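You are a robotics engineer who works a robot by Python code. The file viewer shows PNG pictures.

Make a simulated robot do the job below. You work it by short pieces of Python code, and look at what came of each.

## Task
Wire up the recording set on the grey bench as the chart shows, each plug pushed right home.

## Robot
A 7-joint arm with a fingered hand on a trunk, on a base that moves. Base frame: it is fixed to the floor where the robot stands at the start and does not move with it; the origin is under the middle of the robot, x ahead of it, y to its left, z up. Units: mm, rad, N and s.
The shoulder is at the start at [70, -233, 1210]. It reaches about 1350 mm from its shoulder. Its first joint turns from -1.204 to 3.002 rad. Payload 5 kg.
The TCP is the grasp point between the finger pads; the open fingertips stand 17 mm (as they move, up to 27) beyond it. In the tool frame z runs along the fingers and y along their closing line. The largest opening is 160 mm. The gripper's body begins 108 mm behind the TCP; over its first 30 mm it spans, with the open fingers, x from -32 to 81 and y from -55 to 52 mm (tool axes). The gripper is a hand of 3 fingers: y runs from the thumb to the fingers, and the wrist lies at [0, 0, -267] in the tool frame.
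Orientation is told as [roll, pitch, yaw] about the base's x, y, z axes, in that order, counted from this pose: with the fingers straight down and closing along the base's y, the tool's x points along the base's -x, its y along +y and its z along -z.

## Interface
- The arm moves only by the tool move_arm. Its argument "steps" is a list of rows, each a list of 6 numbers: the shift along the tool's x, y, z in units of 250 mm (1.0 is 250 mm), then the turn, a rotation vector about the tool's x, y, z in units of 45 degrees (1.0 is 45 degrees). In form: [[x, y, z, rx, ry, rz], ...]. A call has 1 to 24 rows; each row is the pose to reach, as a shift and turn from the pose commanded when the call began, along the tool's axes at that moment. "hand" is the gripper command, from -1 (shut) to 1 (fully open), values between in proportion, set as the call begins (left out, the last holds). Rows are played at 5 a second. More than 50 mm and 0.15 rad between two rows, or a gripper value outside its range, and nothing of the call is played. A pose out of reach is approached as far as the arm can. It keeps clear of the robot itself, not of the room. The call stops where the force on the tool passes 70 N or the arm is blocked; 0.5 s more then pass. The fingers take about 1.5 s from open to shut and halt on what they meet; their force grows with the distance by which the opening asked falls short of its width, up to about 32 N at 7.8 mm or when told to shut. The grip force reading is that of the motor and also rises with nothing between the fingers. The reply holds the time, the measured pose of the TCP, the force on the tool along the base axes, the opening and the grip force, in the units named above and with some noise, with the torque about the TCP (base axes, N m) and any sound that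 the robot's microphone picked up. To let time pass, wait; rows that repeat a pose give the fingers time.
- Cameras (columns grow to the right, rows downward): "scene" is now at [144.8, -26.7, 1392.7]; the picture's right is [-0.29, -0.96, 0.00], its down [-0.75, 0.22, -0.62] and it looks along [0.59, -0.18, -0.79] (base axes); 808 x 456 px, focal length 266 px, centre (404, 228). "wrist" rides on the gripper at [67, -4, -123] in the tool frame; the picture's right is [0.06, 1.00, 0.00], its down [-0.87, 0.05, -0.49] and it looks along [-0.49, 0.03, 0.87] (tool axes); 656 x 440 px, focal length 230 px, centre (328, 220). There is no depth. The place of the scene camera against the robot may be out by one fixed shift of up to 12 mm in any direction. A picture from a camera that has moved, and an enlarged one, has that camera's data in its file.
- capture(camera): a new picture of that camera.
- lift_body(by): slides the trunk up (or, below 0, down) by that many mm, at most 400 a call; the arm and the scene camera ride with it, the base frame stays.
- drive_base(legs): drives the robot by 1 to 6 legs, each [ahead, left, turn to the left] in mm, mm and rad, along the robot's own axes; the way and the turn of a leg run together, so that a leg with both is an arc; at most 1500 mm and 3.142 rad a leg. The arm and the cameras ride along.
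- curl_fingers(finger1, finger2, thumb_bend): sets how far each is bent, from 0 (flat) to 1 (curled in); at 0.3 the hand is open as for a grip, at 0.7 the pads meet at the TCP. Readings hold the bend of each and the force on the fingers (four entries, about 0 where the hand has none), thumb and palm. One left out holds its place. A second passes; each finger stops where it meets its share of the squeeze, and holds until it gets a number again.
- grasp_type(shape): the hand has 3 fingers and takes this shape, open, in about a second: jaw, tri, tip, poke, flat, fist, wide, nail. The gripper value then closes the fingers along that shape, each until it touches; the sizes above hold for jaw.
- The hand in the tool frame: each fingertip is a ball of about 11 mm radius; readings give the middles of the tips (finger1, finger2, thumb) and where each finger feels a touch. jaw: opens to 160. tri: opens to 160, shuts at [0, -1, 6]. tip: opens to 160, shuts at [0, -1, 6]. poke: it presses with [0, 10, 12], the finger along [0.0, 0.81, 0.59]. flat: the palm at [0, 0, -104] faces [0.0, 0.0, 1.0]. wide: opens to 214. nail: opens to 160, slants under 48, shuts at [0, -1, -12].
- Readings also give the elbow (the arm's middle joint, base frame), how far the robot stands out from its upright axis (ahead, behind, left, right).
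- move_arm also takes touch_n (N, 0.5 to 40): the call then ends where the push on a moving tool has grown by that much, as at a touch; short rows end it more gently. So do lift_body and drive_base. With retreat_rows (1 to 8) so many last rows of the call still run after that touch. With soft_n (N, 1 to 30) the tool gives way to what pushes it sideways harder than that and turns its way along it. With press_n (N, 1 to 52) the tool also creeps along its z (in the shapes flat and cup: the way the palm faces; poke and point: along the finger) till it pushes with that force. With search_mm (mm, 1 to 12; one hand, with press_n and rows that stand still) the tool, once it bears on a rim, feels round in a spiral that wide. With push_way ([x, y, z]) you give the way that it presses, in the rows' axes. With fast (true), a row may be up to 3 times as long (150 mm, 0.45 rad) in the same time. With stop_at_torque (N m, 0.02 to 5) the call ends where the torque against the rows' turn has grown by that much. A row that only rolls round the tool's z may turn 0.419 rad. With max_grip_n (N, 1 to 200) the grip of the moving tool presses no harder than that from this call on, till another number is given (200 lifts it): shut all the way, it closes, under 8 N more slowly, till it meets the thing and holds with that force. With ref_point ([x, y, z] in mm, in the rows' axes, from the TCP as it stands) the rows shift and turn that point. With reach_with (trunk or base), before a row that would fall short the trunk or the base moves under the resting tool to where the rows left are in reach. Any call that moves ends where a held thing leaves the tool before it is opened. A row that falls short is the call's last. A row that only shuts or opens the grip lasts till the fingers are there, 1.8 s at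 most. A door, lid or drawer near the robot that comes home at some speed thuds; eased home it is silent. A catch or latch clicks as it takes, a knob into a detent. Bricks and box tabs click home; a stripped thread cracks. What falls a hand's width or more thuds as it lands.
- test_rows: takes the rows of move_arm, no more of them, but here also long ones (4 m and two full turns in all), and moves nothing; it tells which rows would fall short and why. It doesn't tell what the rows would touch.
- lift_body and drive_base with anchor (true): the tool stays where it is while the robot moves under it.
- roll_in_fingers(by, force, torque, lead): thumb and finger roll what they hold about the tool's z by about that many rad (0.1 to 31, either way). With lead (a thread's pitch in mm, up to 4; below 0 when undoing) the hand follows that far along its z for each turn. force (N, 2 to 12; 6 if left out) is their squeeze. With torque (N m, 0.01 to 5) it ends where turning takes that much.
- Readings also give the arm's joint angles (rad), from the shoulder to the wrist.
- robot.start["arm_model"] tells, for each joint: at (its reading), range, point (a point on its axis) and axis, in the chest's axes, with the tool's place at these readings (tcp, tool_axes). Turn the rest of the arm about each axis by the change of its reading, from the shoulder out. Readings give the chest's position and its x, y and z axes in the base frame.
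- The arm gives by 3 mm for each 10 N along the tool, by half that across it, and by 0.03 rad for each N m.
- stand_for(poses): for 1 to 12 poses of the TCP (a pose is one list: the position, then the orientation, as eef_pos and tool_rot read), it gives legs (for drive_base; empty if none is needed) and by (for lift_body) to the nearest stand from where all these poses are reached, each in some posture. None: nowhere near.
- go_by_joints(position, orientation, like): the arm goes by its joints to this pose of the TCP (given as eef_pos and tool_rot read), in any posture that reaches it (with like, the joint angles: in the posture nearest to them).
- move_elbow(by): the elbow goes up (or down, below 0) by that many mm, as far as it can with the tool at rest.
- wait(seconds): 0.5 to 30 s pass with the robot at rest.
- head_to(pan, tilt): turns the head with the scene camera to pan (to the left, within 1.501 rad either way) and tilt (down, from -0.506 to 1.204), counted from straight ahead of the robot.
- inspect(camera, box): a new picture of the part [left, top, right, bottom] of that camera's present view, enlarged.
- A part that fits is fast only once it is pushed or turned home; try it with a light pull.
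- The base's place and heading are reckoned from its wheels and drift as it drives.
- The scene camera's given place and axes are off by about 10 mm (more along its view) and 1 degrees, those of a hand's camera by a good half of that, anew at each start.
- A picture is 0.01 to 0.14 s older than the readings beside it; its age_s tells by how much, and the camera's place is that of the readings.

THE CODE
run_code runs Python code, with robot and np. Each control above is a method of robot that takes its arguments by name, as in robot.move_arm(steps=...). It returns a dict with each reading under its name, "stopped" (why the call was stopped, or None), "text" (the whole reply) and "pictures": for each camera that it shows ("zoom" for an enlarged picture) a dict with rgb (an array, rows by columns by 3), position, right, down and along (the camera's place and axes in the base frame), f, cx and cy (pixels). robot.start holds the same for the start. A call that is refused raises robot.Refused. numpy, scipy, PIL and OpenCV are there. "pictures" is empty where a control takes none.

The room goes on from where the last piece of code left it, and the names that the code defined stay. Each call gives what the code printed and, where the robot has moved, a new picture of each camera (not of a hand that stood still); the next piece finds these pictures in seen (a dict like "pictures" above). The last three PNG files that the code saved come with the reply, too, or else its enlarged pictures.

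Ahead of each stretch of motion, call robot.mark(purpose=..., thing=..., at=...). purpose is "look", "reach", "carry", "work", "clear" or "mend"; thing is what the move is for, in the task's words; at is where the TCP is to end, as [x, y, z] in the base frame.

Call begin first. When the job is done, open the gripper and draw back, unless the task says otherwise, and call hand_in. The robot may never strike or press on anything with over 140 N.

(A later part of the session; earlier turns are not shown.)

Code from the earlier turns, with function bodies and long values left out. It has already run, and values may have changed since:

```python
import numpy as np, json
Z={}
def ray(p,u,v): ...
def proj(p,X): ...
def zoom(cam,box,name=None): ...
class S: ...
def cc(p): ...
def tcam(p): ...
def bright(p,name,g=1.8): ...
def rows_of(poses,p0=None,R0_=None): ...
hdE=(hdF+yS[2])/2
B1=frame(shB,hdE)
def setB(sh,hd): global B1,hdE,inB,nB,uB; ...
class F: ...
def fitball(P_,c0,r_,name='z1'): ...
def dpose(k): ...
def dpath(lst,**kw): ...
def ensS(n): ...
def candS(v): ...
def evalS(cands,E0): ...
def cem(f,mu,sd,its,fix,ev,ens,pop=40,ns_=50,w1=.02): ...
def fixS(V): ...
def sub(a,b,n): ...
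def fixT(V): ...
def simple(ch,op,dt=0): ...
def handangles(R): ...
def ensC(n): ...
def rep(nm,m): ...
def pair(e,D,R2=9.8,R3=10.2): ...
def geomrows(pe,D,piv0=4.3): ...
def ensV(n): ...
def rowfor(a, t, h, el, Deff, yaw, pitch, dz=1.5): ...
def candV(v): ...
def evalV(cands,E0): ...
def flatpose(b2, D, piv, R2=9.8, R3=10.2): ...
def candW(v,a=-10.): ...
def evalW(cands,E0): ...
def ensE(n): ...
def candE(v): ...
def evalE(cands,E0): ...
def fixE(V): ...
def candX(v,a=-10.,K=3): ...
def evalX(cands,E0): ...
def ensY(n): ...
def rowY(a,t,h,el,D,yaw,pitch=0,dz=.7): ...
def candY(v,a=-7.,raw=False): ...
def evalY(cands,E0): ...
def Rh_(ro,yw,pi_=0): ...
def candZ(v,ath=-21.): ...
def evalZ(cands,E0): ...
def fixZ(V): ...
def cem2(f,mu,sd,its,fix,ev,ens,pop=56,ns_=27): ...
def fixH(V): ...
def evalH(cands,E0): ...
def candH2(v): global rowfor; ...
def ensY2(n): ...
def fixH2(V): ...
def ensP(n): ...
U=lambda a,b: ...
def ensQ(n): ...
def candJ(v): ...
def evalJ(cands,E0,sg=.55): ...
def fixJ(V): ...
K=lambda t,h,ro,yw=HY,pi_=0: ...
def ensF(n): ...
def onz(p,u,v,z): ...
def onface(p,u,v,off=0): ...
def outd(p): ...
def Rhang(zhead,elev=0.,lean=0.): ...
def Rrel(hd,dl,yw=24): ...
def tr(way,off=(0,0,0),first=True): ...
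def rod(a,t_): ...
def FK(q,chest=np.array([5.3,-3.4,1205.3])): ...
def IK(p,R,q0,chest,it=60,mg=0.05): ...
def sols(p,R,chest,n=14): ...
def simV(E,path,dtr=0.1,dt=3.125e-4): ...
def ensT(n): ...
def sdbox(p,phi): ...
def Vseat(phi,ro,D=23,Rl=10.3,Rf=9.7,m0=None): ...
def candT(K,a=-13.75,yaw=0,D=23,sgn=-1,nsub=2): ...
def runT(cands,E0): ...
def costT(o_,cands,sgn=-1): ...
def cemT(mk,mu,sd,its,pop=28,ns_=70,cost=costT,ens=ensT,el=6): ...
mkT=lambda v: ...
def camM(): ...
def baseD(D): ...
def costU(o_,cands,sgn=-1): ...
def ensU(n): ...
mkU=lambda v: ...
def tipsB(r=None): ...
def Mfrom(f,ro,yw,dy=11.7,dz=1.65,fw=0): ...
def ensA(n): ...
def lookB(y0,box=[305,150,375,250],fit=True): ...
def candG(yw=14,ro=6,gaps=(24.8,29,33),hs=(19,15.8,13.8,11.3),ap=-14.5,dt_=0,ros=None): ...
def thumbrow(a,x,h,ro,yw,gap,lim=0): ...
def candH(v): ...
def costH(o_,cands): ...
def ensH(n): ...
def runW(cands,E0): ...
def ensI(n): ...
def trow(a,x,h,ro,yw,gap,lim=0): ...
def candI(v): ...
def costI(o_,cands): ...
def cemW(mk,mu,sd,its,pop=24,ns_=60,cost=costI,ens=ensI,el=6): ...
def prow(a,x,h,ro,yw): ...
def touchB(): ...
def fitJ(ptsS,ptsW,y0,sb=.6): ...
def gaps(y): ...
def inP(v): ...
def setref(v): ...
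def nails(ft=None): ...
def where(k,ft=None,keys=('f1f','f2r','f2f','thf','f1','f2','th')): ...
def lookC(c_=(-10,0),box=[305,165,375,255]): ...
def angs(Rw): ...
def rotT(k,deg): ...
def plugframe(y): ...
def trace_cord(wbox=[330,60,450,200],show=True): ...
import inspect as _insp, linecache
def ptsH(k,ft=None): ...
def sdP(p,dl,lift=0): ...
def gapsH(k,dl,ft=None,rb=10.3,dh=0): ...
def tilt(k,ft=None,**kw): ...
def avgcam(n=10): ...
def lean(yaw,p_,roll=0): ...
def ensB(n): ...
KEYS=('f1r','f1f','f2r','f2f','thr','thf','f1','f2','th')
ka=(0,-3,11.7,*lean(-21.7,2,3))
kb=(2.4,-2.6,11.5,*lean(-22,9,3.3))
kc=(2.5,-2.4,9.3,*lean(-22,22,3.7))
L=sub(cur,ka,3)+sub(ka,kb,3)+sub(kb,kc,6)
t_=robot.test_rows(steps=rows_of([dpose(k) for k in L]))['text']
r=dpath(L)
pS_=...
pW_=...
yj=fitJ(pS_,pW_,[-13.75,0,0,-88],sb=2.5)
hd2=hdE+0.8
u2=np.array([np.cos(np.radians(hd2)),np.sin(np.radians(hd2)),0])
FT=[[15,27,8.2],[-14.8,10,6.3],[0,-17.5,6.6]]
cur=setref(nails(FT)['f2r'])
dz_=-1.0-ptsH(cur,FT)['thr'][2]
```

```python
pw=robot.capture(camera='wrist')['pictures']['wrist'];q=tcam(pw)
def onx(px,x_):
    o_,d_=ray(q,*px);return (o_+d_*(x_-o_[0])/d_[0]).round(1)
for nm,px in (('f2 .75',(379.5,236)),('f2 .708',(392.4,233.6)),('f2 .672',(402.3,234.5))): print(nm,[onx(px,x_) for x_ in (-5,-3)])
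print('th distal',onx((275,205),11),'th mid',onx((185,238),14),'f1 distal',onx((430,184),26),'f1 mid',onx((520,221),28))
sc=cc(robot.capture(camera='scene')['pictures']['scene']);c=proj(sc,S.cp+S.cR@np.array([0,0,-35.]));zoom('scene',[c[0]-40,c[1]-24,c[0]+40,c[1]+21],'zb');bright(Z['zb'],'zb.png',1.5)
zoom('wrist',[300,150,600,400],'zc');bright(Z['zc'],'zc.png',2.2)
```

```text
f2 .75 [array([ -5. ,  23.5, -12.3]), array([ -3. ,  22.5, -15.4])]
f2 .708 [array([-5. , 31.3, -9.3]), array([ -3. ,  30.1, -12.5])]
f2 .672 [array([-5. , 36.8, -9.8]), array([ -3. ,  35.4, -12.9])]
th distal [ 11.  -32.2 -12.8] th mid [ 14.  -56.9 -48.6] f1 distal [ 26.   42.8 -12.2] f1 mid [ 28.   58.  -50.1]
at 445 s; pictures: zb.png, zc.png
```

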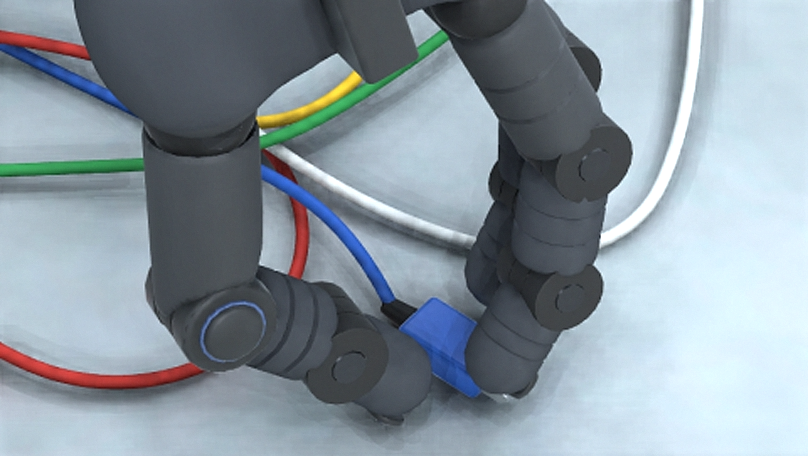

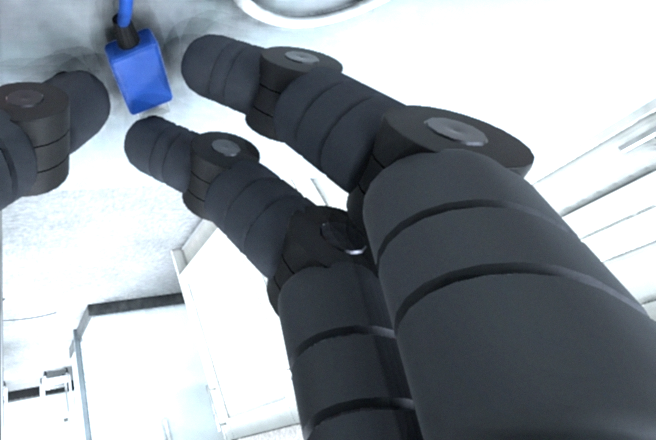

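```python
ka=(3.2,-1.0,10.4,*lean(-22,19.5,2));kb=(3.1,-.7,8.2,*lean(-22,15,1.2));kc=(3.2,-.6,5.8,*lean(-22,9.7,0.8))
L=sub(cur,ka,3)+sub(ka,kb,3)+sub(kb,kc,4)
for k in (ka,kb,kc): print(np.round(k,1),where(k,FT,keys=('f1r','thr','f1','f2','th')))
robot.mark(purpose='work',thing=S.thing,at=[float(v) for v in dpose(L[-1])[0]])
r=dpath(L)
lookC((-10,0),[312,162,372,250])
```

```text
[  3.2  -1.   10.4   9.5 -20.  -20.8] f1r[-16.4  26.4   2.5] thr[-18.9 -20.1   0.5] f1[-13.8  25.6  16. ] f2[ 6.  -1.4 24. ] th[-16.4 -21.3  15. ]
[  3.1  -0.7   8.2   7.1 -20.9 -16.1] f1r[-16.9  26.6   1.5] thr[-19.8 -19.8   0.3] f1[-13.3  26.1  14.7] f2[ 6.9 -0.9 21.5] th[-16.1 -20.8  14.6]
[  3.2  -0.6   5.8   4.7 -21.5 -10.4] f1r[-17.3  26.7   0.7] thr[-20.3 -19.7   0.2] f1[-12.5  26.2  13.6] f2[ 8.2 -0.7 18.7] th[-15.4 -20.7  14.1]
None [0.1, 5.2, 0.0, 0.1, 0.0, 0.1] [None, [-8.6, 6.3, 17.6], None] tips [[14.7, 26.7, 6.8], [-15.3, 8.9, 4.7], [-0.2, -18.2, 4.3]] w 32.4 F [-0.5, -1.0, 4.3] meas-cmd [ 0.7 -0.7  0.7]
ref [ 2.6 -0.8  6.9] cmd [ 3.2 -0.6  5.8] [  4.8 -21.5 -10.3]
{'f1r': [-18.0, 26.1, 3.3], 'f1f': [-5.9, 21.2, 5.3], 'f2r': [2.3, -2.3, 8.4], 'f2f': [14.4, -7.3, 10.4], 'thr': [-21.4, -20.7, 3.5], 'thf': [-8.6, -25.9, 5.6], 'f1': [-13.1, 25.6, 16.2], 'f2': [7.5, -2.2, 21.4], 'th': [-16.4, -21.6, 17.4]}
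  touch f2 [ 2.5 -1.9  6.6]
at 448 s; pictures: scene, wrist, z1.png, zs.png
```

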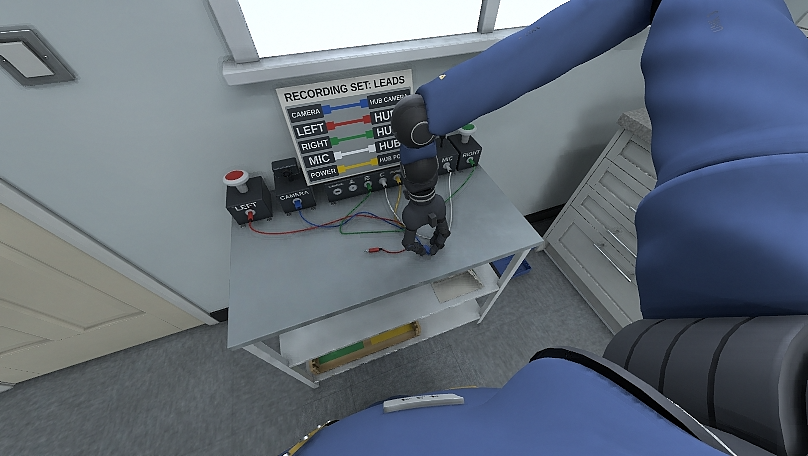

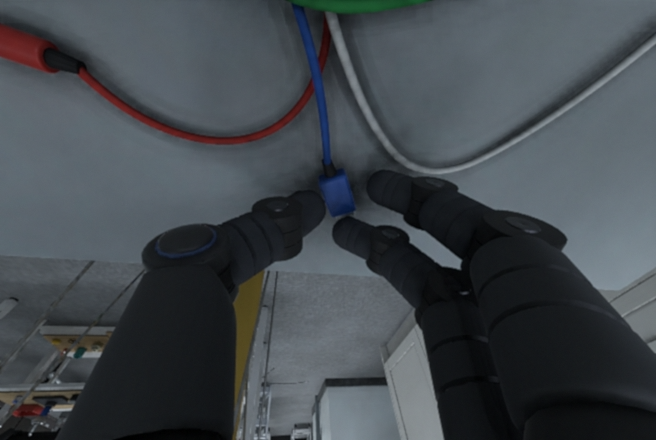

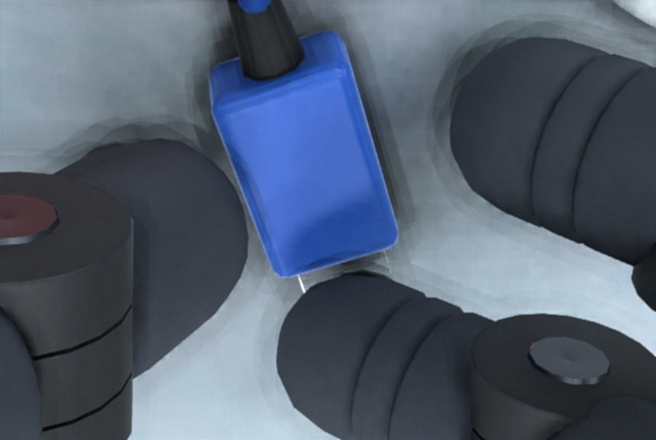

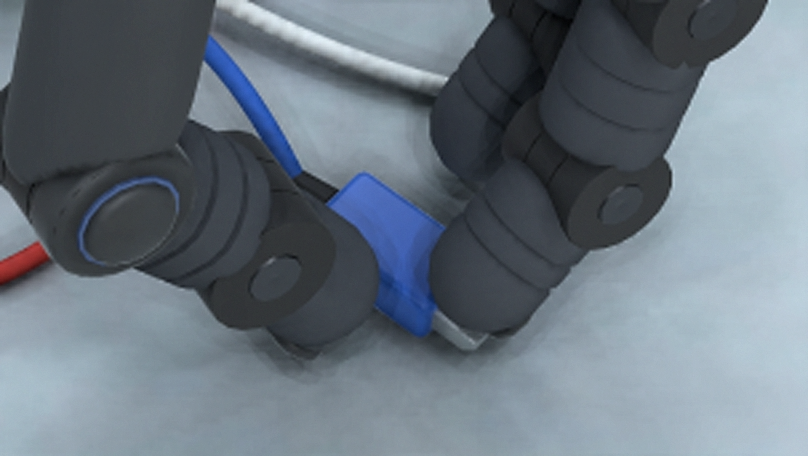

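```python
PI0=-4
pS_=dict(pin=[(429,329),(448,341),(468,352),(476,348),(487,335)],body=[(377,309),(398,324),(418,337),(427,334),(330,203),(345,187),(360,173),(369,174),(405,197),(443,224)])
pW_=dict(body=[(210,80),(215,67),(238,57),(326,31),(338,33),(346,48),(356,80),(377,157),(398,234),(393,246),(340,262),(289,277),(277,273),(214,120)],pin=[(298,280),(303,291),(386,255),(390,272)],boot=[(229,5),(236,38),(243,70),(305,55),(294,26),(283,3)])
yj=fitJ(pS_,pW_,[-13.75,0,0,-89],sb=2.5);gaps(yj)
Rp_,c_=plugframe(yj);print('nose',(c_+Rp_@[13.75,0,0]).round(1),'tail',(c_+Rp_@[-13.75,0,0]).round(1))
```

```text
mid a,t [-14.   -1.1] dhd -1.3 PHI -91.6 lift,pitch [ 0.8 -1.2] scene off [ 2.2 -0.4] cost 7.5
f1 ball gap 8.9 [  0.1   8.8 -27. ] nail [(17.6, array([ -4.9,  -4.6, -26. ])), (13.0, array([  7.2,  -2.3, -21.3]))]
f2 ball gap 2.3 [21.1 15.1  0.1] nail [(2.4, array([16.1,  1.8,  1.2])), (14.5, array([28.3,  4.1,  5.8]))]
th ball gap 3.3 [-2.2 11.2 20.2] nail [(9.7, array([-5.8, -2.9, 18. ])), (14.3, array([ 6.4, -0.5, 22.6]))]
nose [-0.2 -1.4  6.4] tail [-27.7  -0.8   7. ]
at 448 s; pictures: o2.png, o1.png
```

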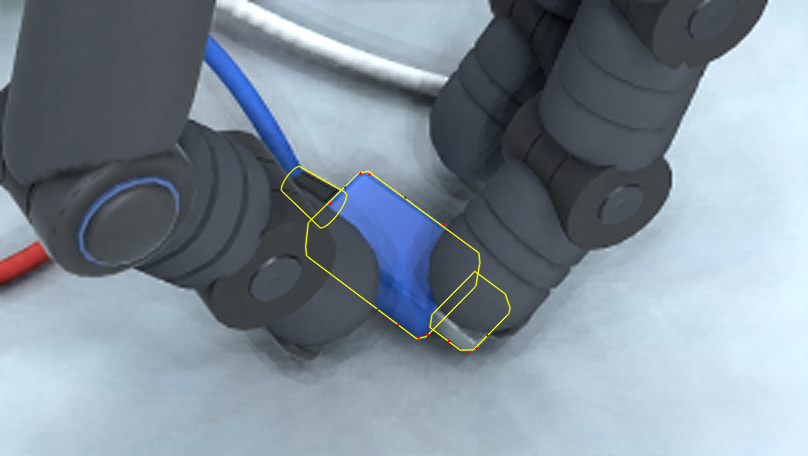

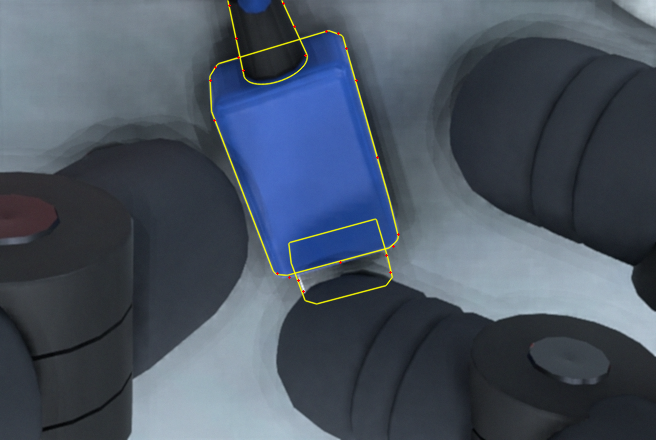

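```python
c0_=np.r_[F.pos,kc[3:]];k1=c0_+[2.6,0,-.2,0,0,0]
L=sub(c0_,k1,4)
robot.mark(purpose='work',thing=S.thing,at=[float(v) for v in dpose(L[-1])[0]])
r=dpath(L)
lookC((-10,0),[312,162,372,250])
```

```text
None [0.1, 2.4, 0.0, 0.1, 0.1, 0.1] [None, [-9.0, 5.7, 16.7], None] tips [[14.7, 26.7, 6.8], [-15.3, 8.9, 4.7], [-0.2, -18.2, 4.3]] w 32.4 F [-0.6, 0.1, 2.6] meas-cmd [-0.4  2.   0.2]
ref [ 5.1 -0.9  5.5] cmd [ 5.8 -0.6  5.6] [  4.7 -21.5 -10.4]
{'f1r': [-15.5, 26.0, 1.8], 'f1f': [-3.4, 21.0, 3.8], 'f2r': [4.8, -2.5, 7.0], 'f2f': [16.9, -7.4, 9.0], 'thr': [-18.9, -20.8, 2.1], 'thf': [-6.1, -26.1, 4.2], 'f1': [-10.6, 25.5, 14.7], 'f2': [9.9, -2.3, 20.0], 'th': [-13.9, -21.8, 16.0]}
  touch f2 [ 5.  -2.7  6. ]
at 449 s; pictures: scene, wrist, z1.png, zs.png
```

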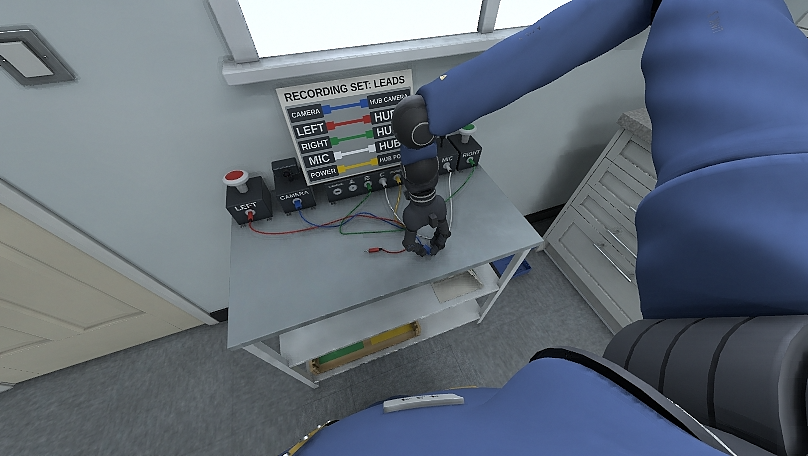

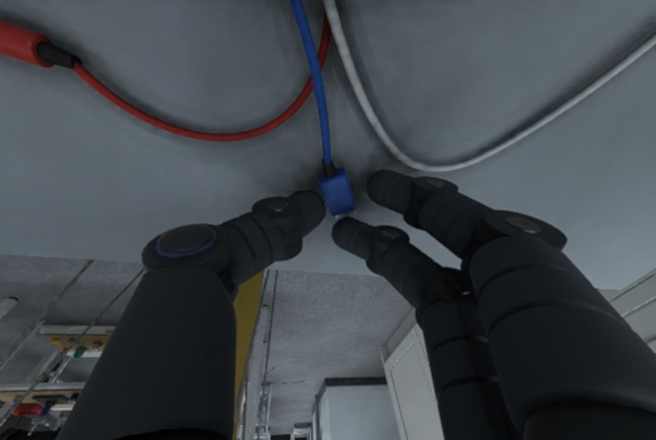

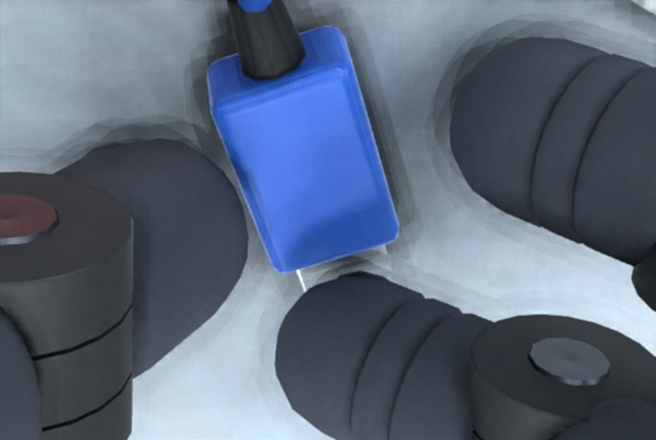

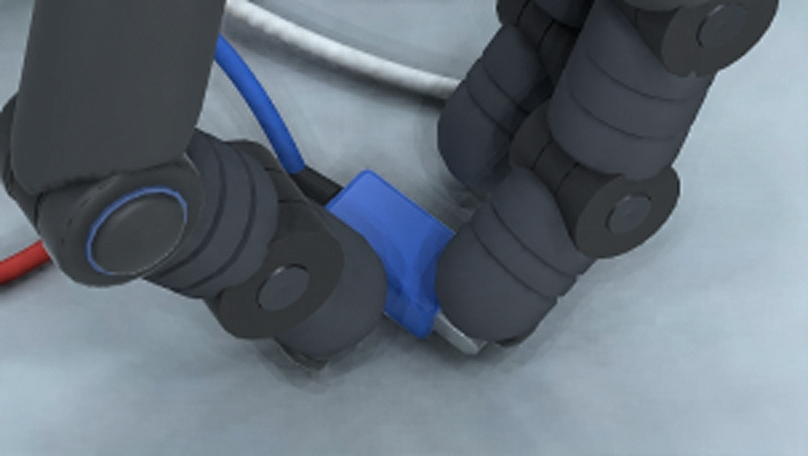

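```python
PI0=-6
pS_=dict(pin=[(433,331),(452,343),(472,355),(480,352),(486,344)],body=[(385,313),(402,326),(421,338),(430,335),(329,204),(348,186),(364,171),(373,171),(412,200),(451,231)])
pW_=dict(body=[(207,78),(212,65),(238,54),(326,26),(338,28),(346,43),(356,76),(378,155),(399,231),(394,242),(340,258),(288,273),(276,269),(212,119)],pin=[(297,275),(304,291),(386,250),(390,270)],boot=[(229,5),(236,38),(243,70),(305,55),(294,26),(283,3)])
yj=fitJ(pS_,pW_,[-12,-1,0,-89],sb=2.5);gaps(yj)
Rp_,c_=plugframe(yj);print('nose',(c_+Rp_@[13.75,0,0]).round(1),'tail',(c_+Rp_@[-13.75,0,0]).round(1))
for nm,v in nails(FT).items(): print(nm,'a (from shoulder), up, toward far side',(Rp_.T@(inP(v)-c_)-[13.75,0,0]).round(1))
```

```text
mid a,t [-13.3  -1. ] dhd -1.2 PHI -89.8 lift,pitch [ 0.6 -5.2] scene off [ 2.1 -0.3] cost 7.1
f1 ball gap 8.2 [  1.4   7.8 -26.5] nail [(17.6, array([ -2.6,  -5.9, -25.8])), (12.8, array([  9.4,  -2.9, -21.1]))]
f2 ball gap 2.6 [22.  14.8  0.9] nail [(4.2, array([18. ,  1.1,  1.5])), (16.2, array([29.9,  4.2,  6.2]))]
th ball gap 2.8 [-0.9  8.7 20.8] nail [(9.9, array([-3.5, -5.6, 18.2])), (14.5, array([ 8.4, -2.5, 22.9]))]
nose [ 0.4 -1.3  6. ] tail [-27.   -0.7   8.5]
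f1r a (from shoulder), up, toward far side [-15.8  -6.9 -27.4]
f1f a (from shoulder), up, toward far side [ -3.9  -3.8 -22.7]
f2r a (from shoulder), up, toward far side [ 4.8 -0.1 -0.4]
f2f a (from shoulder), up, toward far side [16.7  3.   4.3]
thr a (from shoulder), up, toward far side [-17.7  -7.8  19.1]
thf a (from shoulder), up, toward far side [-5.1 -4.6 24.1]
f1 a (from shoulder), up, toward far side [-12.1   6.4 -26.9]
f2 a (from shoulder), up, toward far side [ 8.6 13.3 -0.4]
th a (from shoulder), up, toward far side [-14.    6.5  20. ]
at 449 s; pictures: o2.png, o1.png
```

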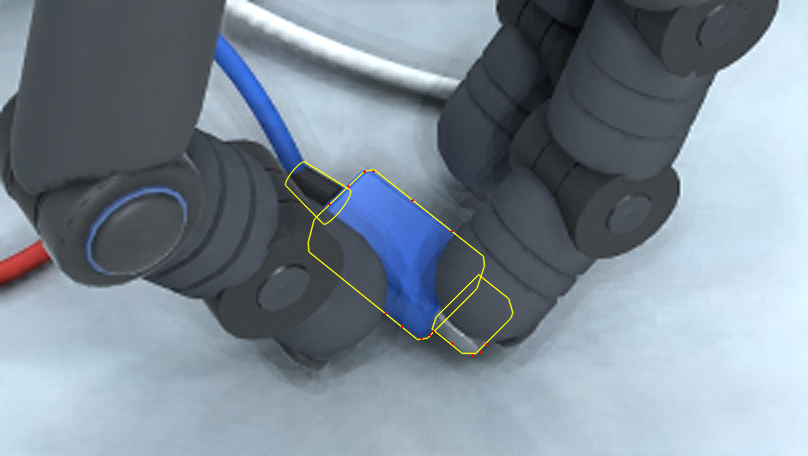

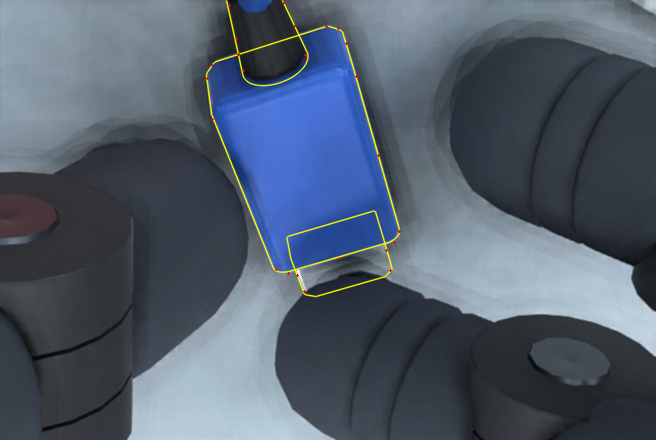

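```python
def conv2d(a0,mu_,back=0.,yawT=30.,Fq=4.,f1open=0.,backoff=True,kyw=10.,mub=.3,psi0=-22.,Tt=6.,dt=1e-3,verbose=False):
    """planar model; arrays broadcast over cases. plug frame: a along, t across; hand yaws about the thumb"""
    a0,mu_,back,yawT,Fq,f1open,kyw,mub,psi0=[np.array(v,float) for v in np.broadcast_arrays(a0,mu_,back,yawT,Fq,f1open,kyw,mub,psi0)];n=a0.size
    X=np.array([-13.75+0*a0,0*a0]);th=0*a0;k=2.5
    C0=np.array([a0,-18.6+0*a0]);ps=np.radians(psi0)
    y=np.array([(37.2+15*np.sin(ps))/np.cos(ps),38+0*a0,0*a0]);xo=np.array([-15.,15.,0.])[:,None];sg=np.array([-1,-1,1.])[:,None];lim=np.array([.5*Fq,.5*Fq,Fq]);sf=np.zeros((3,n));sb=np.zeros((2,n));sm=np.zeros(n);Cp=None
    Nq=np.zeros((3,n))
    for i in range(int((Tt+3)/dt)):
        s_=np.clip((i*dt-1)/Tt,0,1);ps=np.radians(psi0+yawT*s_);ex=np.array([np.cos(ps),np.sin(ps)]);ey=np.array([-np.sin(ps),np.cos(ps)])
        v=np.clip((lim-Nq)/lim*3,-1 if backoff else 0,1)*2.7;v[0]=np.where((f1open>0)&(s_>.3)&(s_<.3+f1open/2.7/Tt),-2.7,v[0]);y=y+sg*v*dt*np.array([1,1,1])[:,None]
        C=(C0-np.array([back*s_,0*back]))[:,None]+ex[:,None]*xo+ey[:,None]*y;VC=0*C if Cp is None else C-Cp;Cp=C
        c,s=np.cos(th),np.sin(th);d=C-X[:,None];l=np.array([c*d[0]+s*d[1],-s*d[0]+c*d[1]]);best=None
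        for lo,hi,hw,rr,rb in ((-12.55,12.55,7.15,11.6,1.2),(12,21.7,5.2,10.3,.8),(-40,-14,0,12.2,3.3)):
            q_=np.array([np.clip(l[0],lo,hi),np.clip(l[1],-hw,hw)]);e=l-q_;dd=np.hypot(*e)+1e-9;pen=rr-dd;nn=e/dd;cand=np.array([pen,*nn,*(q_+nn*rb)])
            best=cand if best is None else np.where(pen>best[0],cand,best)
        Nq=np.maximum(best[0],0)*k;nn=np.array([c*best[1]-s*best[2],s*best[1]+c*best[2]]);pw=np.array([c*best[3]-s*best[4],s*best[3]+c*best[4]]);tt=np.array([-nn[1],nn[0]])
        if i==0: dX=0*X;dth=0*th
        dps=np.radians(yawT)*dt/Tt*((s_>0)&(s_<1));vb=VC+dps*np.array([nn[1],-nn[0]])*10.4;vp=dX[:,None]+dth*np.array([-pw[1],pw[0]])
        sf=np.clip(sf+k*((vb-vp)*tt).sum(0),-mu_*Nq,mu_*Nq);G_=-Nq*nn+sf*tt;Fs=G_.sum(1);M=(pw[0]*G_[1]-pw[1]*G_[0]).sum(0)
        Nb=mub*(.15+.22*Nq.sum(0));sb=sb-2*dX;sm=sm-160*dth;nr=np.sqrt(sb[0]**2+sb[1]**2+(sm/9)**2)+1e-9;f_=np.minimum(1,Nb/nr);sb*=f_;sm*=f_
        Fs+=sb-.004*(X-np.array([-13.75,0])[:,None]);M+=sm-kyw*th;dX=Fs*.06;dth=M*.06/260;X=X+dX;th=th+dth
    return np.array([l[0,2]-13.75,l[0,1]-13.75,l[0,0]-13.75,np.degrees(ps-th),np.degrees(th),*Nq])
A0,MU=np.meshgrid([-15,-19,-21,-23,-25],[.25,.45,.8],indexing='ij');A0=A0.ravel();MU=MU.ravel()
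for kw in (dict(),dict(back=6),dict(back=6,backoff=False),dict(back=6,f1open=5)):
    o_=conv2d(A0,MU,**kw);print(kw,'cols: start mu | thumb f2 f1 psi plugyaw N1 N2 Nth');print(np.c_[A0,MU,o_.T].round(1))
```

```text
{} cols: start mu | thumb f2 f1 psi plugyaw N1 N2 Nth
[[-15.    0.2  -9.2  11.3 -18.5  -9.6  17.6   2.    2.    4. ]
 [-15.    0.4 -10.2  12.3 -17.5 -13.   21.    2.    2.    4. ]
 [-15.    0.8 -11.   12.4 -17.4 -14.4  22.4   2.    2.    4. ]
 [-19.    0.2 -13.5   6.6 -23.3  -8.4  16.4   2.    2.    3.9]
 [-19.    0.4 -13.8   6.7 -23.1  -9.2  17.2   2.    2.3   3.9]
 [-19.    0.8 -14.6   6.5 -23.4 -10.5  18.5   2.    2.    4. ]
 [-21.    0.2 -15.7   6.2 -23.8 -11.6  19.6   2.    2.    4. ]
 [-21.    0.4 -15.    6.5 -23.5 -11.3  19.3   2.    1.9   4. ]
 [-21.    0.8 -14.9   6.6 -23.3 -11.   19.    2.    2.1   4. ]
 [-23.    0.2 -15.9   6.1 -23.9 -11.6  19.6   2.    2.    4. ]
 [-23.    0.4 -15.1   6.5 -23.5 -11.4  19.4   2.    1.9   4. ]
 [-23.    0.8 -15.    6.6 -23.4 -11.1  19.1   2.    1.8   4. ]
 [-25.    0.2 -16.1   4.8 -25.3  -9.8  17.8   2.    2.    4. ]
 [-25.    0.4 -16.9   5.  -25.2 -11.1  19.1   2.    2.    4. ]
 [-25.    0.8 -18.2   5.2 -25.1 -13.7  21.7   2.    2.    3.9]]
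{'back': 6} cols: start mu | thumb f2 f1 psi plugyaw N1 N2 Nth
[[-15.    0.2  -9.3  11.3 -18.4  -9.9  17.9   2.    2.    4. ]
 [-15.    0.4 -10.3  12.3 -17.5 -13.1  21.1   2.    2.    4. ]
 [-15.    0.8 -11.   12.5 -17.4 -14.5  22.5   2.    2.    4. ]
 [-19.    0.2 -13.5   6.6 -23.3  -8.4  16.4   2.    2.    3.9]
 [-19.    0.4 -13.8   6.6 -23.3  -9.2  17.2   2.    2.    4. ]
 [-19.    0.8 -14.7   6.5 -23.4 -10.5  18.5   2.    2.    4. ]
 [-21.    0.2 -15.7   6.2 -23.8 -11.6  19.6   2.    2.    4. ]
 [-21.    0.4 -15.    6.6 -23.3 -10.9  18.9   2.    2.2   3.9]
 [-21.    0.8 -15.    6.7 -23.2 -11.2  19.2   2.    2.6   3.8]
 [-23.    0.2 -15.9   6.1 -23.9 -11.7  19.7   2.    2.    4. ]
 [-23.    0.4 -15.1   6.5 -23.5 -11.4  19.4   2.    1.9   4. ]
 [-23.    0.8 -15.    6.6 -23.4 -11.1  19.1   2.    1.8   4. ]
 [-25.    0.2 -16.2   4.8 -25.3  -9.9  17.9   2.    2.    4. ]
 [-25.    0.4 -16.9   5.  -25.2 -11.2  19.2   2.    2.    4. ]
 [-25.    0.8 -18.2   5.2 -25.1 -13.7  21.7   2.    2.    3.9]]
{'back': 6, 'backoff': False} cols: start mu | thumb f2 f1 psi plugyaw N1 N2 Nth
[[-15.    0.2  -9.8  11.7 -18.2 -11.3  19.3   2.9   2.    4.8]
 [-15.    0.4 -10.4  12.4 -17.5 -13.6  21.6   2.8   2.    4.6]
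 [-15.    0.8 -11.1  12.5 -17.4 -14.9  22.9   2.7   2.    4.4]
 [-19.    0.2 -13.6   6.5 -23.4  -9.2  17.2   2.9   1.9   4.6]
 [-19.    0.4 -14.    6.7 -23.2  -9.7  17.7   2.8   2.6   4.4]
 [-19.    0.8 -14.8   6.5 -23.4 -10.9  18.9   2.6   2.    4.5]
 [-21.    0.2 -15.8   6.4 -23.7 -12.1  20.1   2.7   2.    4.3]
 [-21.    0.4 -14.8   6.6 -23.4 -10.8  18.8   2.9   2.    4.6]
 [-21.    0.8 -15.1   6.5 -23.5 -11.3  19.3   2.8   2.    4.6]
 [-23.    0.2 -15.9   6.3 -23.8 -12.2  20.2   2.7   2.    4.3]
 [-23.    0.4 -14.9   6.6 -23.4 -10.9  18.9   2.9   2.    4.6]
 [-23.    0.8 -15.2   6.5 -23.5 -11.4  19.4   2.8   2.    4.6]
 [-25.    0.2 -16.3   5.  -25.2 -10.4  18.4   2.7   2.    4.4]
 [-25.    0.4 -17.    5.  -25.2 -11.6  19.6   2.6   2.    4.3]
 [-25.    0.8 -18.2   5.2 -25.2 -13.5  21.5   2.6   2.1   4.3]]
{'back': 6, 'f1open': 5} cols: start mu | thumb f2 f1 psi plugyaw N1 N2 Nth
[[-15.    0.2  -6.5  10.6 -19.3  -3.7  11.7   2.    2.    4. ]
 [-15.    0.4  -8.5  11.8 -18.   -9.3  17.3   2.    2.    4. ]
 [-15.    0.8 -11.   12.4 -17.4 -14.5  22.5   2.    2.    4. ]
 [-19.    0.2 -11.2   6.6 -23.3  -4.7  12.7   2.    1.8   4. ]
 [-19.    0.4 -13.    6.6 -23.2  -7.8  15.8   2.    2.    4. ]
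 [-19.    0.8 -14.2   6.5 -23.4  -9.9  17.9   2.    2.    4. ]
 [-21.    0.2 -13.6   5.7 -24.2  -7.4  15.4   2.    2.    4. ]
 [-21.    0.4 -14.2   6.6 -23.3  -9.7  17.7   2.    1.9   4. ]
 [-21.    0.8 -14.8   6.5 -23.4 -10.8  18.8   2.    1.9   4. ]
 [-23.    0.2 -13.8   5.6 -24.3  -7.5  15.5   2.    2.    4. ]
 [-23.    0.4 -14.4   6.7 -23.2 -10.1  18.1   2.    2.2   3.9]
 [-23.    0.8 -15.    6.5 -23.4 -11.1  19.1   2.    1.9   4. ]
 [-25.    0.2 -14.3   4.4 -25.6  -6.2  14.2   2.    2.    4. ]
 [-25.    0.4 -16.6   4.9 -25.3 -10.6  18.6   2.    2.    4. ]
 [-25.    0.8 -18.3   5.3 -25.1 -13.8  21.8   2.    2.    4. ]]
at 449 s; pictures: none, as the robot has not moved
```

```python
src2=_insp.getsource(conv2d).replace("38+0*a0,0*a0])","Y2+0*a0,0*a0])").replace("verbose=False","Y2=46.,wait2=2.").replace("y=y+sg*v*dt","v[1]*=(i*dt>wait2);y=y+sg*v*dt").replace("def conv2d","def conv2b").replace("int((Tt+3)/dt)","int((Tt+1)/dt)").replace("i*dt-1)/Tt,0,1)","i*dt-wait2)/(Tt-wait2),0,1)")
exec(src2)
C_=[(a_,p_,m_) for a_,p_ in ((-18,-8),(-20,-8),(-22,-8),(-22,-12),(-24,-12),(-18,-3),(-20,-3)) for m_ in (.2,.35,.6)];A0,PS,MU=np.array(C_).T
print('pinch only');o_=conv2b(A0,MU,psi0=PS,yawT=0,Fq=3,wait2=50,Tt=4);print(np.c_[A0,PS,MU,o_.T].round(1))
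print('then finger2 closes');o_=conv2b(A0,MU,psi0=PS,yawT=0,Fq=3,wait2=2,Tt=9);print(np.c_[A0,PS,MU,o_.T].round(1))
cur=setref([8.4,8.7,18.4])
for p_ in (10,15,20,26):
    k=(-23,-2,11,*lean(22,-p_));t_=robot.test_rows(steps=rows_of([dpose(k)]))['text'];print(p_,np.round(k,1),t_[:330])
```

```text
pinch only
[[-18.   -8.    0.2 -19.1   5.1 -25.4 -14.4   6.4   1.5   1.4   2.9]
 [-18.   -8.    0.4 -18.    2.8 -27.5  -9.1   1.1   1.5   1.3   3. ]
 [-18.   -8.    0.6 -18.    2.8 -27.5  -9.1   1.1   1.5   1.3   3. ]
 [-20.   -8.    0.2 -20.2  -6.7 -36.5   2.4 -10.4   1.2   0.7   2.2]
 [-20.   -8.    0.4 -19.8   0.4 -30.   -8.   -0.    1.5   1.    3. ]
 [-20.   -8.    0.6 -19.8   0.5 -29.9  -8.2   0.2   1.5   1.2   3. ]
 [-22.   -8.    0.2 -27.6  -4.8 -36.8 -11.8   3.8   1.5   1.    2.9]
 [-22.   -8.    0.4 -26.   -5.4 -36.8  -8.6   0.6   1.5   1.    2.9]
 [-22.   -8.    0.6 -21.7  -2.1 -32.6  -7.   -1.    1.5   0.7   2.9]
 [-22.  -12.    0.2 -22.2  -6.3 -36.5  -1.4 -10.6   1.5   1.    2.9]
 [-22.  -12.    0.4 -21.4  -0.1 -30.7  -9.6  -2.4   1.6   0.9   2.7]
 [-22.  -12.    0.6 -21.6   1.2 -29.5 -11.9  -0.1   1.5   1.2   3. ]
 [-24.  -12.    0.2 -28.2  -4.5 -36.9 -13.    1.    1.5   1.    2.9]
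 [-24.  -12.    0.4 -27.   -5.  -36.8 -10.7  -1.3   1.5   1.    2.9]
 [-24.  -12.    0.6 -22.7  -6.1 -36.4  -2.6  -9.4   1.6   0.6   2.5]
 [-18.   -3.    0.2 -20.3  -6.6 -36.4   2.1  -5.1   1.5   1.    2.9]
 [-18.   -3.    0.4 -18.   -1.  -31.1  -3.1   0.1   1.5   1.    3. ]
 [-18.   -3.    0.6 -18.   -0.9 -31.   -3.2   0.2   1.5   1.    2.9]
 [-20.   -3.    0.2 -26.8  -5.2 -36.8 -10.    7.    1.6   1.    2.9]
 [-20.   -3.    0.4 -25.6  -5.5 -36.7  -7.8   4.8   1.5   1.    2.9]
 [-20.   -3.    0.6 -19.9  -3.3 -33.5  -2.5  -0.5   1.5   0.8   2.9]]
then finger2 closes
[[-18.   -8.    0.2 -18.7   4.9 -25.5 -13.6   5.6   1.5   1.5   3. ]
 [-18.   -8.    0.4 -18.    2.7 -27.5  -9.    1.    1.5   1.5   3. ]
 [-18.   -8.    0.6 -18.    2.7 -27.5  -9.    1.    1.5   1.5   3. ]
 [-20.   -8.    0.2 -19.   -6.8 -36.4   4.6 -12.6   1.5   1.5   3. ]
 [-20.   -8.    0.4 -19.7   0.3 -30.1  -7.7  -0.3   1.5   1.5   3. ]
 [-20.   -8.    0.6 -19.7   0.4 -29.9  -8.    0.    1.5   1.5   3. ]
 [-22.   -8.    0.2 -27.   -5.8 -37.3  -9.5   1.5   1.5   1.5   3. ]
 [-22.   -8.    0.4 -25.8  -5.6 -36.9  -8.    0.    1.5   1.5   3. ]
 [-22.   -8.    0.6 -21.3  -2.8 -33.1  -5.5  -2.5   1.5   1.5   3. ]
 [-22.  -12.    0.2 -20.8  -6.7 -36.6   1.5 -13.5   1.5   1.5   3. ]
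 [-22.  -12.    0.4 -19.7  -6.7 -36.4   3.3 -15.3   1.5   1.5   3. ]
 [-22.  -12.    0.6 -21.6   1.2 -29.5 -11.9  -0.1   1.5   1.5   3. ]
 [-24.  -12.    0.2 -27.8  -5.4 -37.3 -11.2  -0.8   1.5   1.5   3. ]
 [-24.  -12.    0.4 -26.8  -5.2 -36.9 -10.1  -1.9   1.5   1.5   3. ]
 [-24.  -12.    0.6 -22.2  -6.3 -36.5  -1.4 -10.6   1.5   1.5   3. ]
 [-18.   -3.    0.2 -19.   -6.9 -36.4   4.6  -7.6   1.5   1.5   3. ]
 [-18.   -3.    0.4 -17.7  -1.6 -31.6  -1.8  -1.2   1.5   1.5   3. ]
 [-18.   -3.    0.6 -17.8  -1.  -31.1  -2.9  -0.1   1.5   1.5   3. ]
 [-20.   -3.    0.2 -25.6  -6.2 -37.2  -6.9   3.9   1.5   1.5   3. ]
 [-20.   -3.    0.4 -25.4  -5.7 -36.8  -7.3   4.3   1.5   1.5   3. ]
 [-20.   -3.    0.6 -19.7  -3.5 -33.6  -1.8  -1.2   1.5   1.5   3. ]]
10 [-23.   -2.   11.    4.   21.6  10.8] every row is in reach
fingertips at the last pose, as now bent (base frame): [[543.0, -221.0, 785.0], [511.0, -234.0, 780.0], [498.0, -207.0, 781.0]]
15 [-23.   -2.   11.    6.   21.2  16.1] every row is in reach
fingertips at the last pose, as now bent (base frame): [[542.0, -221.0, 785.0], [511.0, -235.0, 778.0], [497.0, -207.0, 779.0]]
20 [-23.   -2.   11.    7.9  20.6  21.4] would fall short: row 1 (row 1: joint 3, 4 at its end (1 is at the shoulder); short by 3.0 mm and 0.14 rad; the last pose is in reach with the trunk moved by 50.0 mm; with reach_with the robot looks for a place from which the rows are in reach)
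fingertips at the last pose, as now bent (base frame): [[541.0, -222.0, 786.0], [510.
26 [-23.   -2.   11.   10.   19.7  27.7] would fall short: row 1 (row 1: joint 4 at its end (1 is at the shoulder); short by 2.0 mm and 0.349 rad; the last pose is in reach with the trunk moved by 50.0 mm; with reach_with the robot looks for a place from which the rows are in reach)
fingertips at the last pose, as now bent (base frame): [[540.0, -223.0, 787.0], [510.0,
at 449 s; pictures: scene, wrist
```

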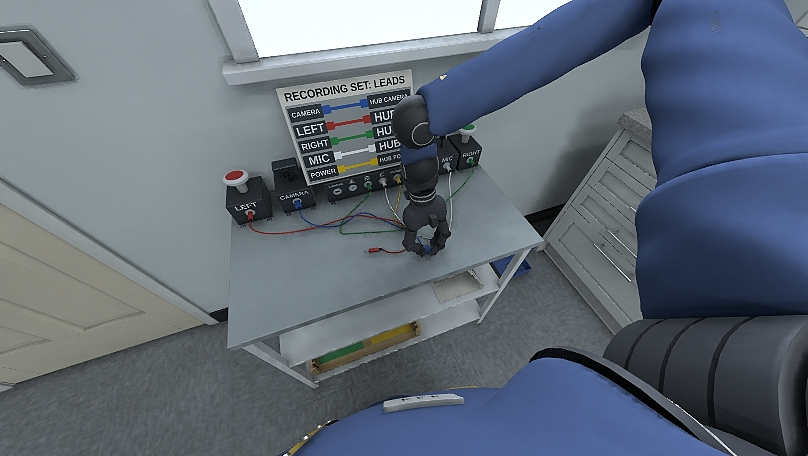

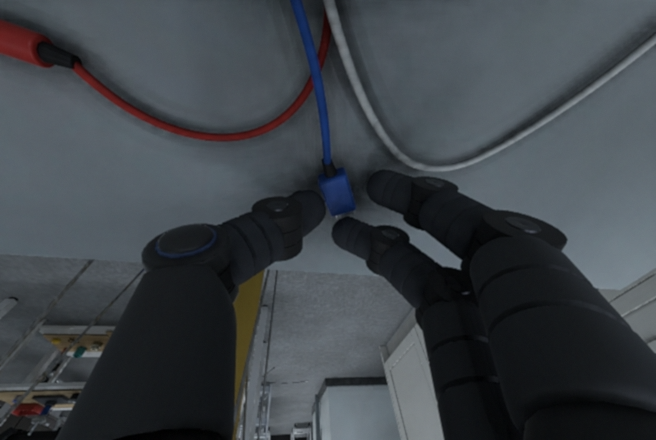

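```python
setB(B1(0.0,1.3,0),hdE-1.2)
FT=[[15,27,8.2],[-15,9.2,5.4],[0,-17.5,6.6]]
cur=setref(nails(FT)['f2r']);print(cur.round(1))
F.pos[2]=cur[2]=6.6
ka=(cur[0]-.3,cur[1]+.3,9.0,*lean(-20.5,6,1));kb=(3.6,-.3,11.3,*lean(-20,-13,3))
L=sub(cur,ka,2)+sub(ka,kb,7)
FT2=[[15,10.5,6.5],FT[1],FT[2]]
print(np.round(kb,1),where(kb,FT2,keys=KEYS))
t_=robot.test_rows(steps=rows_of([dpose(k) for k in L]))['text'];print(t_[:60])
robot.mark(purpose='reach',thing=S.thing,at=[float(v) for v in dpose(L[-1])[0]])
r=dpath(L,max_grip_n=8)
lookC((-10,0),[312,162,372,250])
```

```text
[  4.7  -0.6   6.2   4.6 -20.3 -10.3]
[  3.6  -0.3  11.3  -1.8 -20.1  13.8] f1r[-23.4  11.6  17. ] f1f[-11.4   7.1  14. ] f2r[ 3.6 -0.3 11.3] f2f[15.6 -4.8  8.3] thr[-19.8 -19.1  13.4] thf[ -7.  -23.9  10.2] f1[-13.8  11.1  27. ] f2[13.3 -0.4 21.3] th[ -9.8 -20.3  24.3]
every row is in reach
fingertips at the last pose, as now be
None [0.1, 0.1, 0.1, 0.1, 0.1, 0.0] None tips [[14.7, 27.2, 5.2], [-15.3, 8.9, 4.7], [-0.2, -18.2, 4.3]] w 32.3 F [0.2, 0.1, -0.5] meas-cmd [ 1.3 -1.  -1.7]
ref [ 3.3  0.8 10.1] cmd [ 3.6 -0.3 11.3] [ -1.6 -20.   13.6]
{'f1r': [-17.4, 28.4, 16.5], 'f1f': [-5.3, 23.9, 13.5], 'f2r': [3.6, 0.3, 10.7], 'f2f': [15.7, -4.1, 7.7], 'thr': [-19.6, -18.9, 14.3], 'thf': [-6.8, -23.6, 11.1], 'f1': [-7.9, 27.7, 26.5], 'f2': [13.3, 0.3, 20.7], 'th': [-9.6, -20.1, 25.2]}
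at 452 s; pictures: scene, wrist, z1.png, zs.png
```

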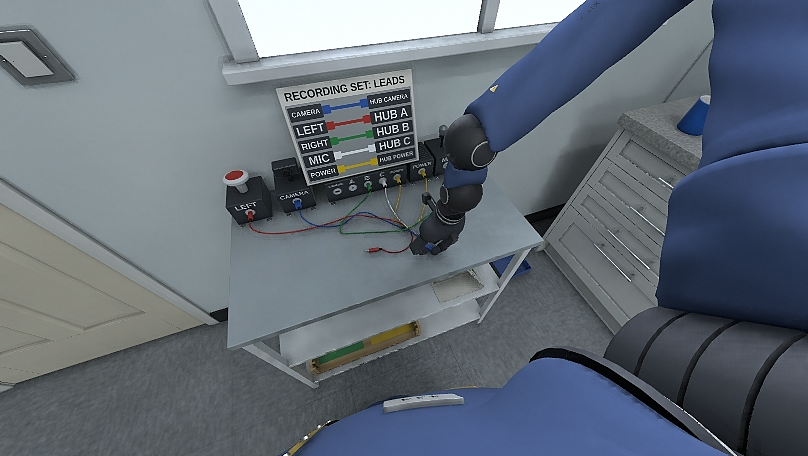

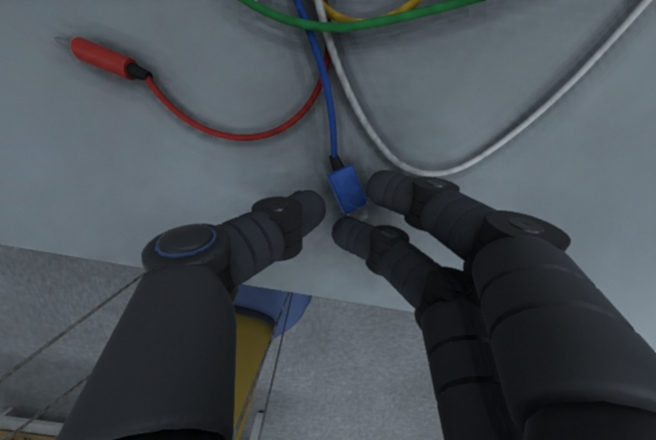

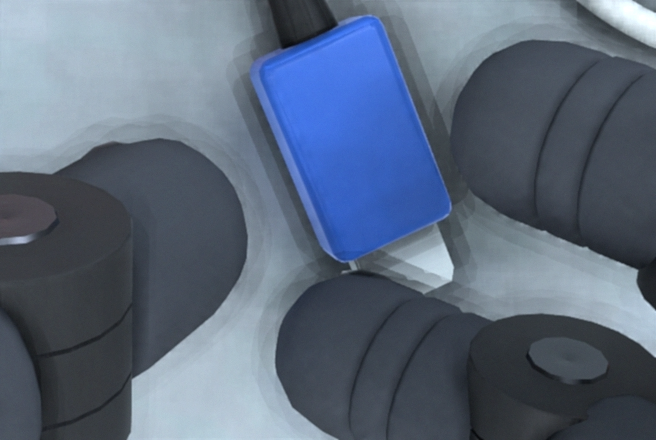

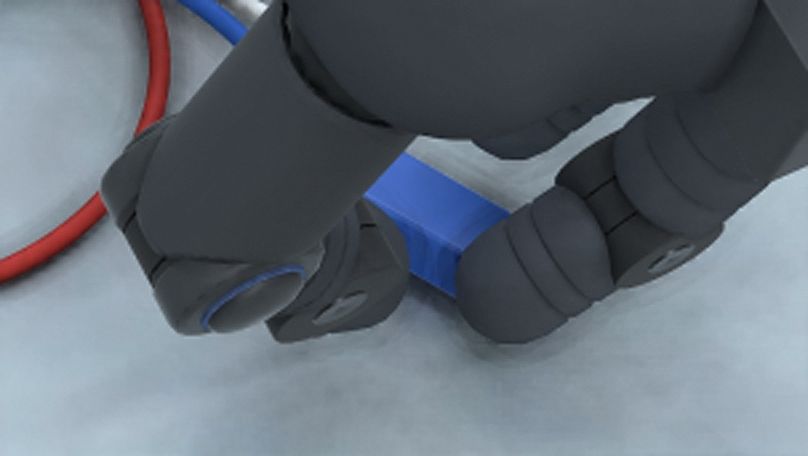

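```python
PI0=4
pS_=dict(body=[(412,273),(433,286),(453,297),(407,153),(440,172),(475,193),(507,212)])
pW_=dict(body=[(250,75),(254,62),(270,52),(345,17),(368,15),(381,21),(416,112),(451,205),(449,215),(400,239),(348,262),(333,258),(320,238),(285,160)],pin=[(438,228),(446,248),(454,270),(451,283),(432,290),(348,268)],boot=[(271,5),(278,40),(336,15),(331,3)])
yj=fitJ(pS_,pW_,[-13.75,3,3,-85],sb=2.5);gaps(yj)
FT=[list(fitball([(452,130),(458,97),(480,63),(512,44),(460,170),(482,198)],[15,27,7.4],10.3)[0]),list(fitball([(276,355),(283,322),(308,289),(345,272),(285,392),(308,420)],[-15,9,6],10.3)[0]),list(fitball([(246,235),(240,195),(218,160),(186,141),(240,275),(218,308)],[0,-18,6],10.7)[0])];print(FT)
Rp_,c_=plugframe(yj);print('nose',(c_+Rp_@[13.75,0,0]).round(1),'tail',(c_+Rp_@[-13.75,0,0]).round(1))
for nm,v in nails([[15,10.5,6.5],FT[1],FT[2]]).items(): print(nm,'a (from shoulder), up, toward far side',(Rp_.T@(inP(v)-c_)-[13.75,0,0]).round(1))
```

```text
mid a,t [-12.8   7.6] dhd 5.5 PHI -81.0 lift,pitch [1.7 2.6] scene off [ 0.6 -1.3] cost 7.7
f1 ball gap 6.9 [  7.6  20.2 -16.5] nail [(11.9, array([ -2.8,  10.6, -18.6])), (5.6, array([  8.7,   6.2, -13.6]))]
f2 ball gap 3.2 [25.8  9.  11.4] nail [(2.4, array([15.5, -0.6,  9.3])), (14.8, array([26.9, -5. , 14.3]))]
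th ball gap 12.6 [ 1.3 11.8 30.1] nail [(16.3, array([-7.9,  1.5, 24.6])), (21.3, array([ 3.5, -2.8, 29.6]))]
[[np.float64(15.0), np.float64(27.2), np.float64(8.2)], [np.float64(-15.0), np.float64(8.6), np.float64(5.3)], [np.float64(0.0), np.float64(-16.4), np.float64(6.7)]]
nose [0.8 8.9 9.5] tail [-26.5   6.3   8.2]
f1r a (from shoulder), up, toward far side [-23.8   8.2  -4.8]
f1f a (from shoulder), up, toward far side [-12.4   3.9   0.2]
f2r a (from shoulder), up, toward far side [ 1.4 -0.8  9. ]
f2f a (from shoulder), up, toward far side [12.8 -5.1 14. ]
thr a (from shoulder), up, toward far side [-22.8  -0.3  24.1]
thf a (from shoulder), up, toward far side [-10.7  -4.9  29.4]
f1 a (from shoulder), up, toward far side [-13.9  17.5  -1.9]
f2 a (from shoulder), up, toward far side [11.6  8.5 11.4]
th a (from shoulder), up, toward far side [-12.5   9.7  27.8]
at 452 s; pictures: o2.png, o1.png
```

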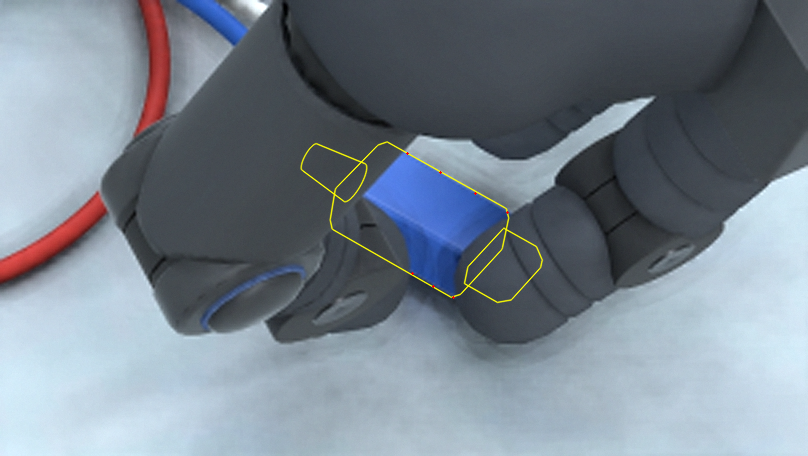

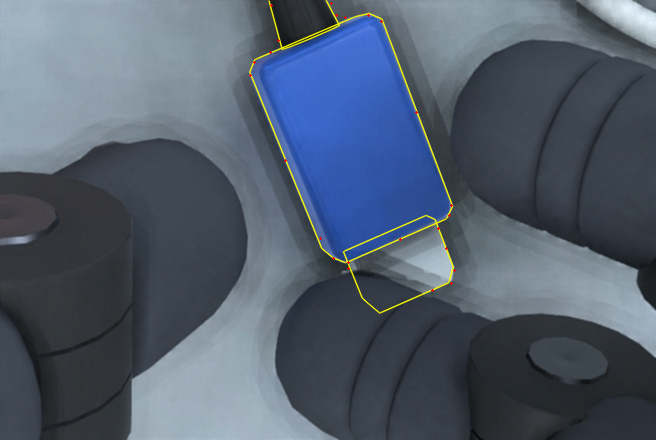

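```python
FT=[[float(v) for v in f] for f in FT]
cur=setref(FT[1]);print(cur.round(1))
k1=(cur[0],cur[1]+.3,cur[2]-.2,*lean(-22.5,-15.5,6))
L=sub(cur,k1,3)
for y_,z_ in ((20,7.6),(11,6.5),(6.8,4.2)):
    P_=ptsH(k1,[[15,y_,z_],FT[1],FT[2]]);print(y_,(Rp_.T@(P_['f1f']-c_)-[13.75,0,0]).round(1))
t_=robot.test_rows(steps=rows_of([dpose(k) for k in L]))['text'];print(t_[:60])
if t_.startswith('every'):
    robot.mark(purpose='reach',thing=S.thing,at=[float(v) for v in dpose(L[-1])[0]])
    r=dpath(L,max_grip_n=5)
    r=robot.curl_fingers(finger1=0.72);S.last=r;print(r['fingertips'],r['bend'],r['finger forces'],r.get('touch'))
    r=robot.wait(seconds=1.5);S.last=r;print(r['fingertips'],r['bend'],r['finger forces'],r.get('touch'))
lookC((-10,7),[312,162,372,250])
```

```text
[ 12.1   0.9  19.1  -1.8 -20.1  13.8]
20 [ -8.3   4.6 -11.3]
11 [-12.4   4.7  -3.1]
6.8 [-14.3   6.2   2.3]
would fall short: row 2, 3 (row 2: joint 3, 4 at its end (1 
ref [12.1  0.9 19.1] cmd [12.1  0.9 19.1] [ -1.4 -20.   13.5]
{'f1r': [-18.1, 29.2, 15.4], 'f1f': [-6.0, 24.7, 12.4], 'f2r': [2.9, 1.1, 9.6], 'f2f': [15.0, -3.3, 6.6], 'thr': [-20.3, -18.1, 13.1], 'thf': [-7.5, -22.8, 9.9], 'f1': [-8.7, 28.4, 25.5], 'f2': [12.6, 1.1, 19.6], 'th': [-10.4, -19.3, 24.0]}
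at 452 s; pictures: scene, wrist, z1.png, zs.png
```

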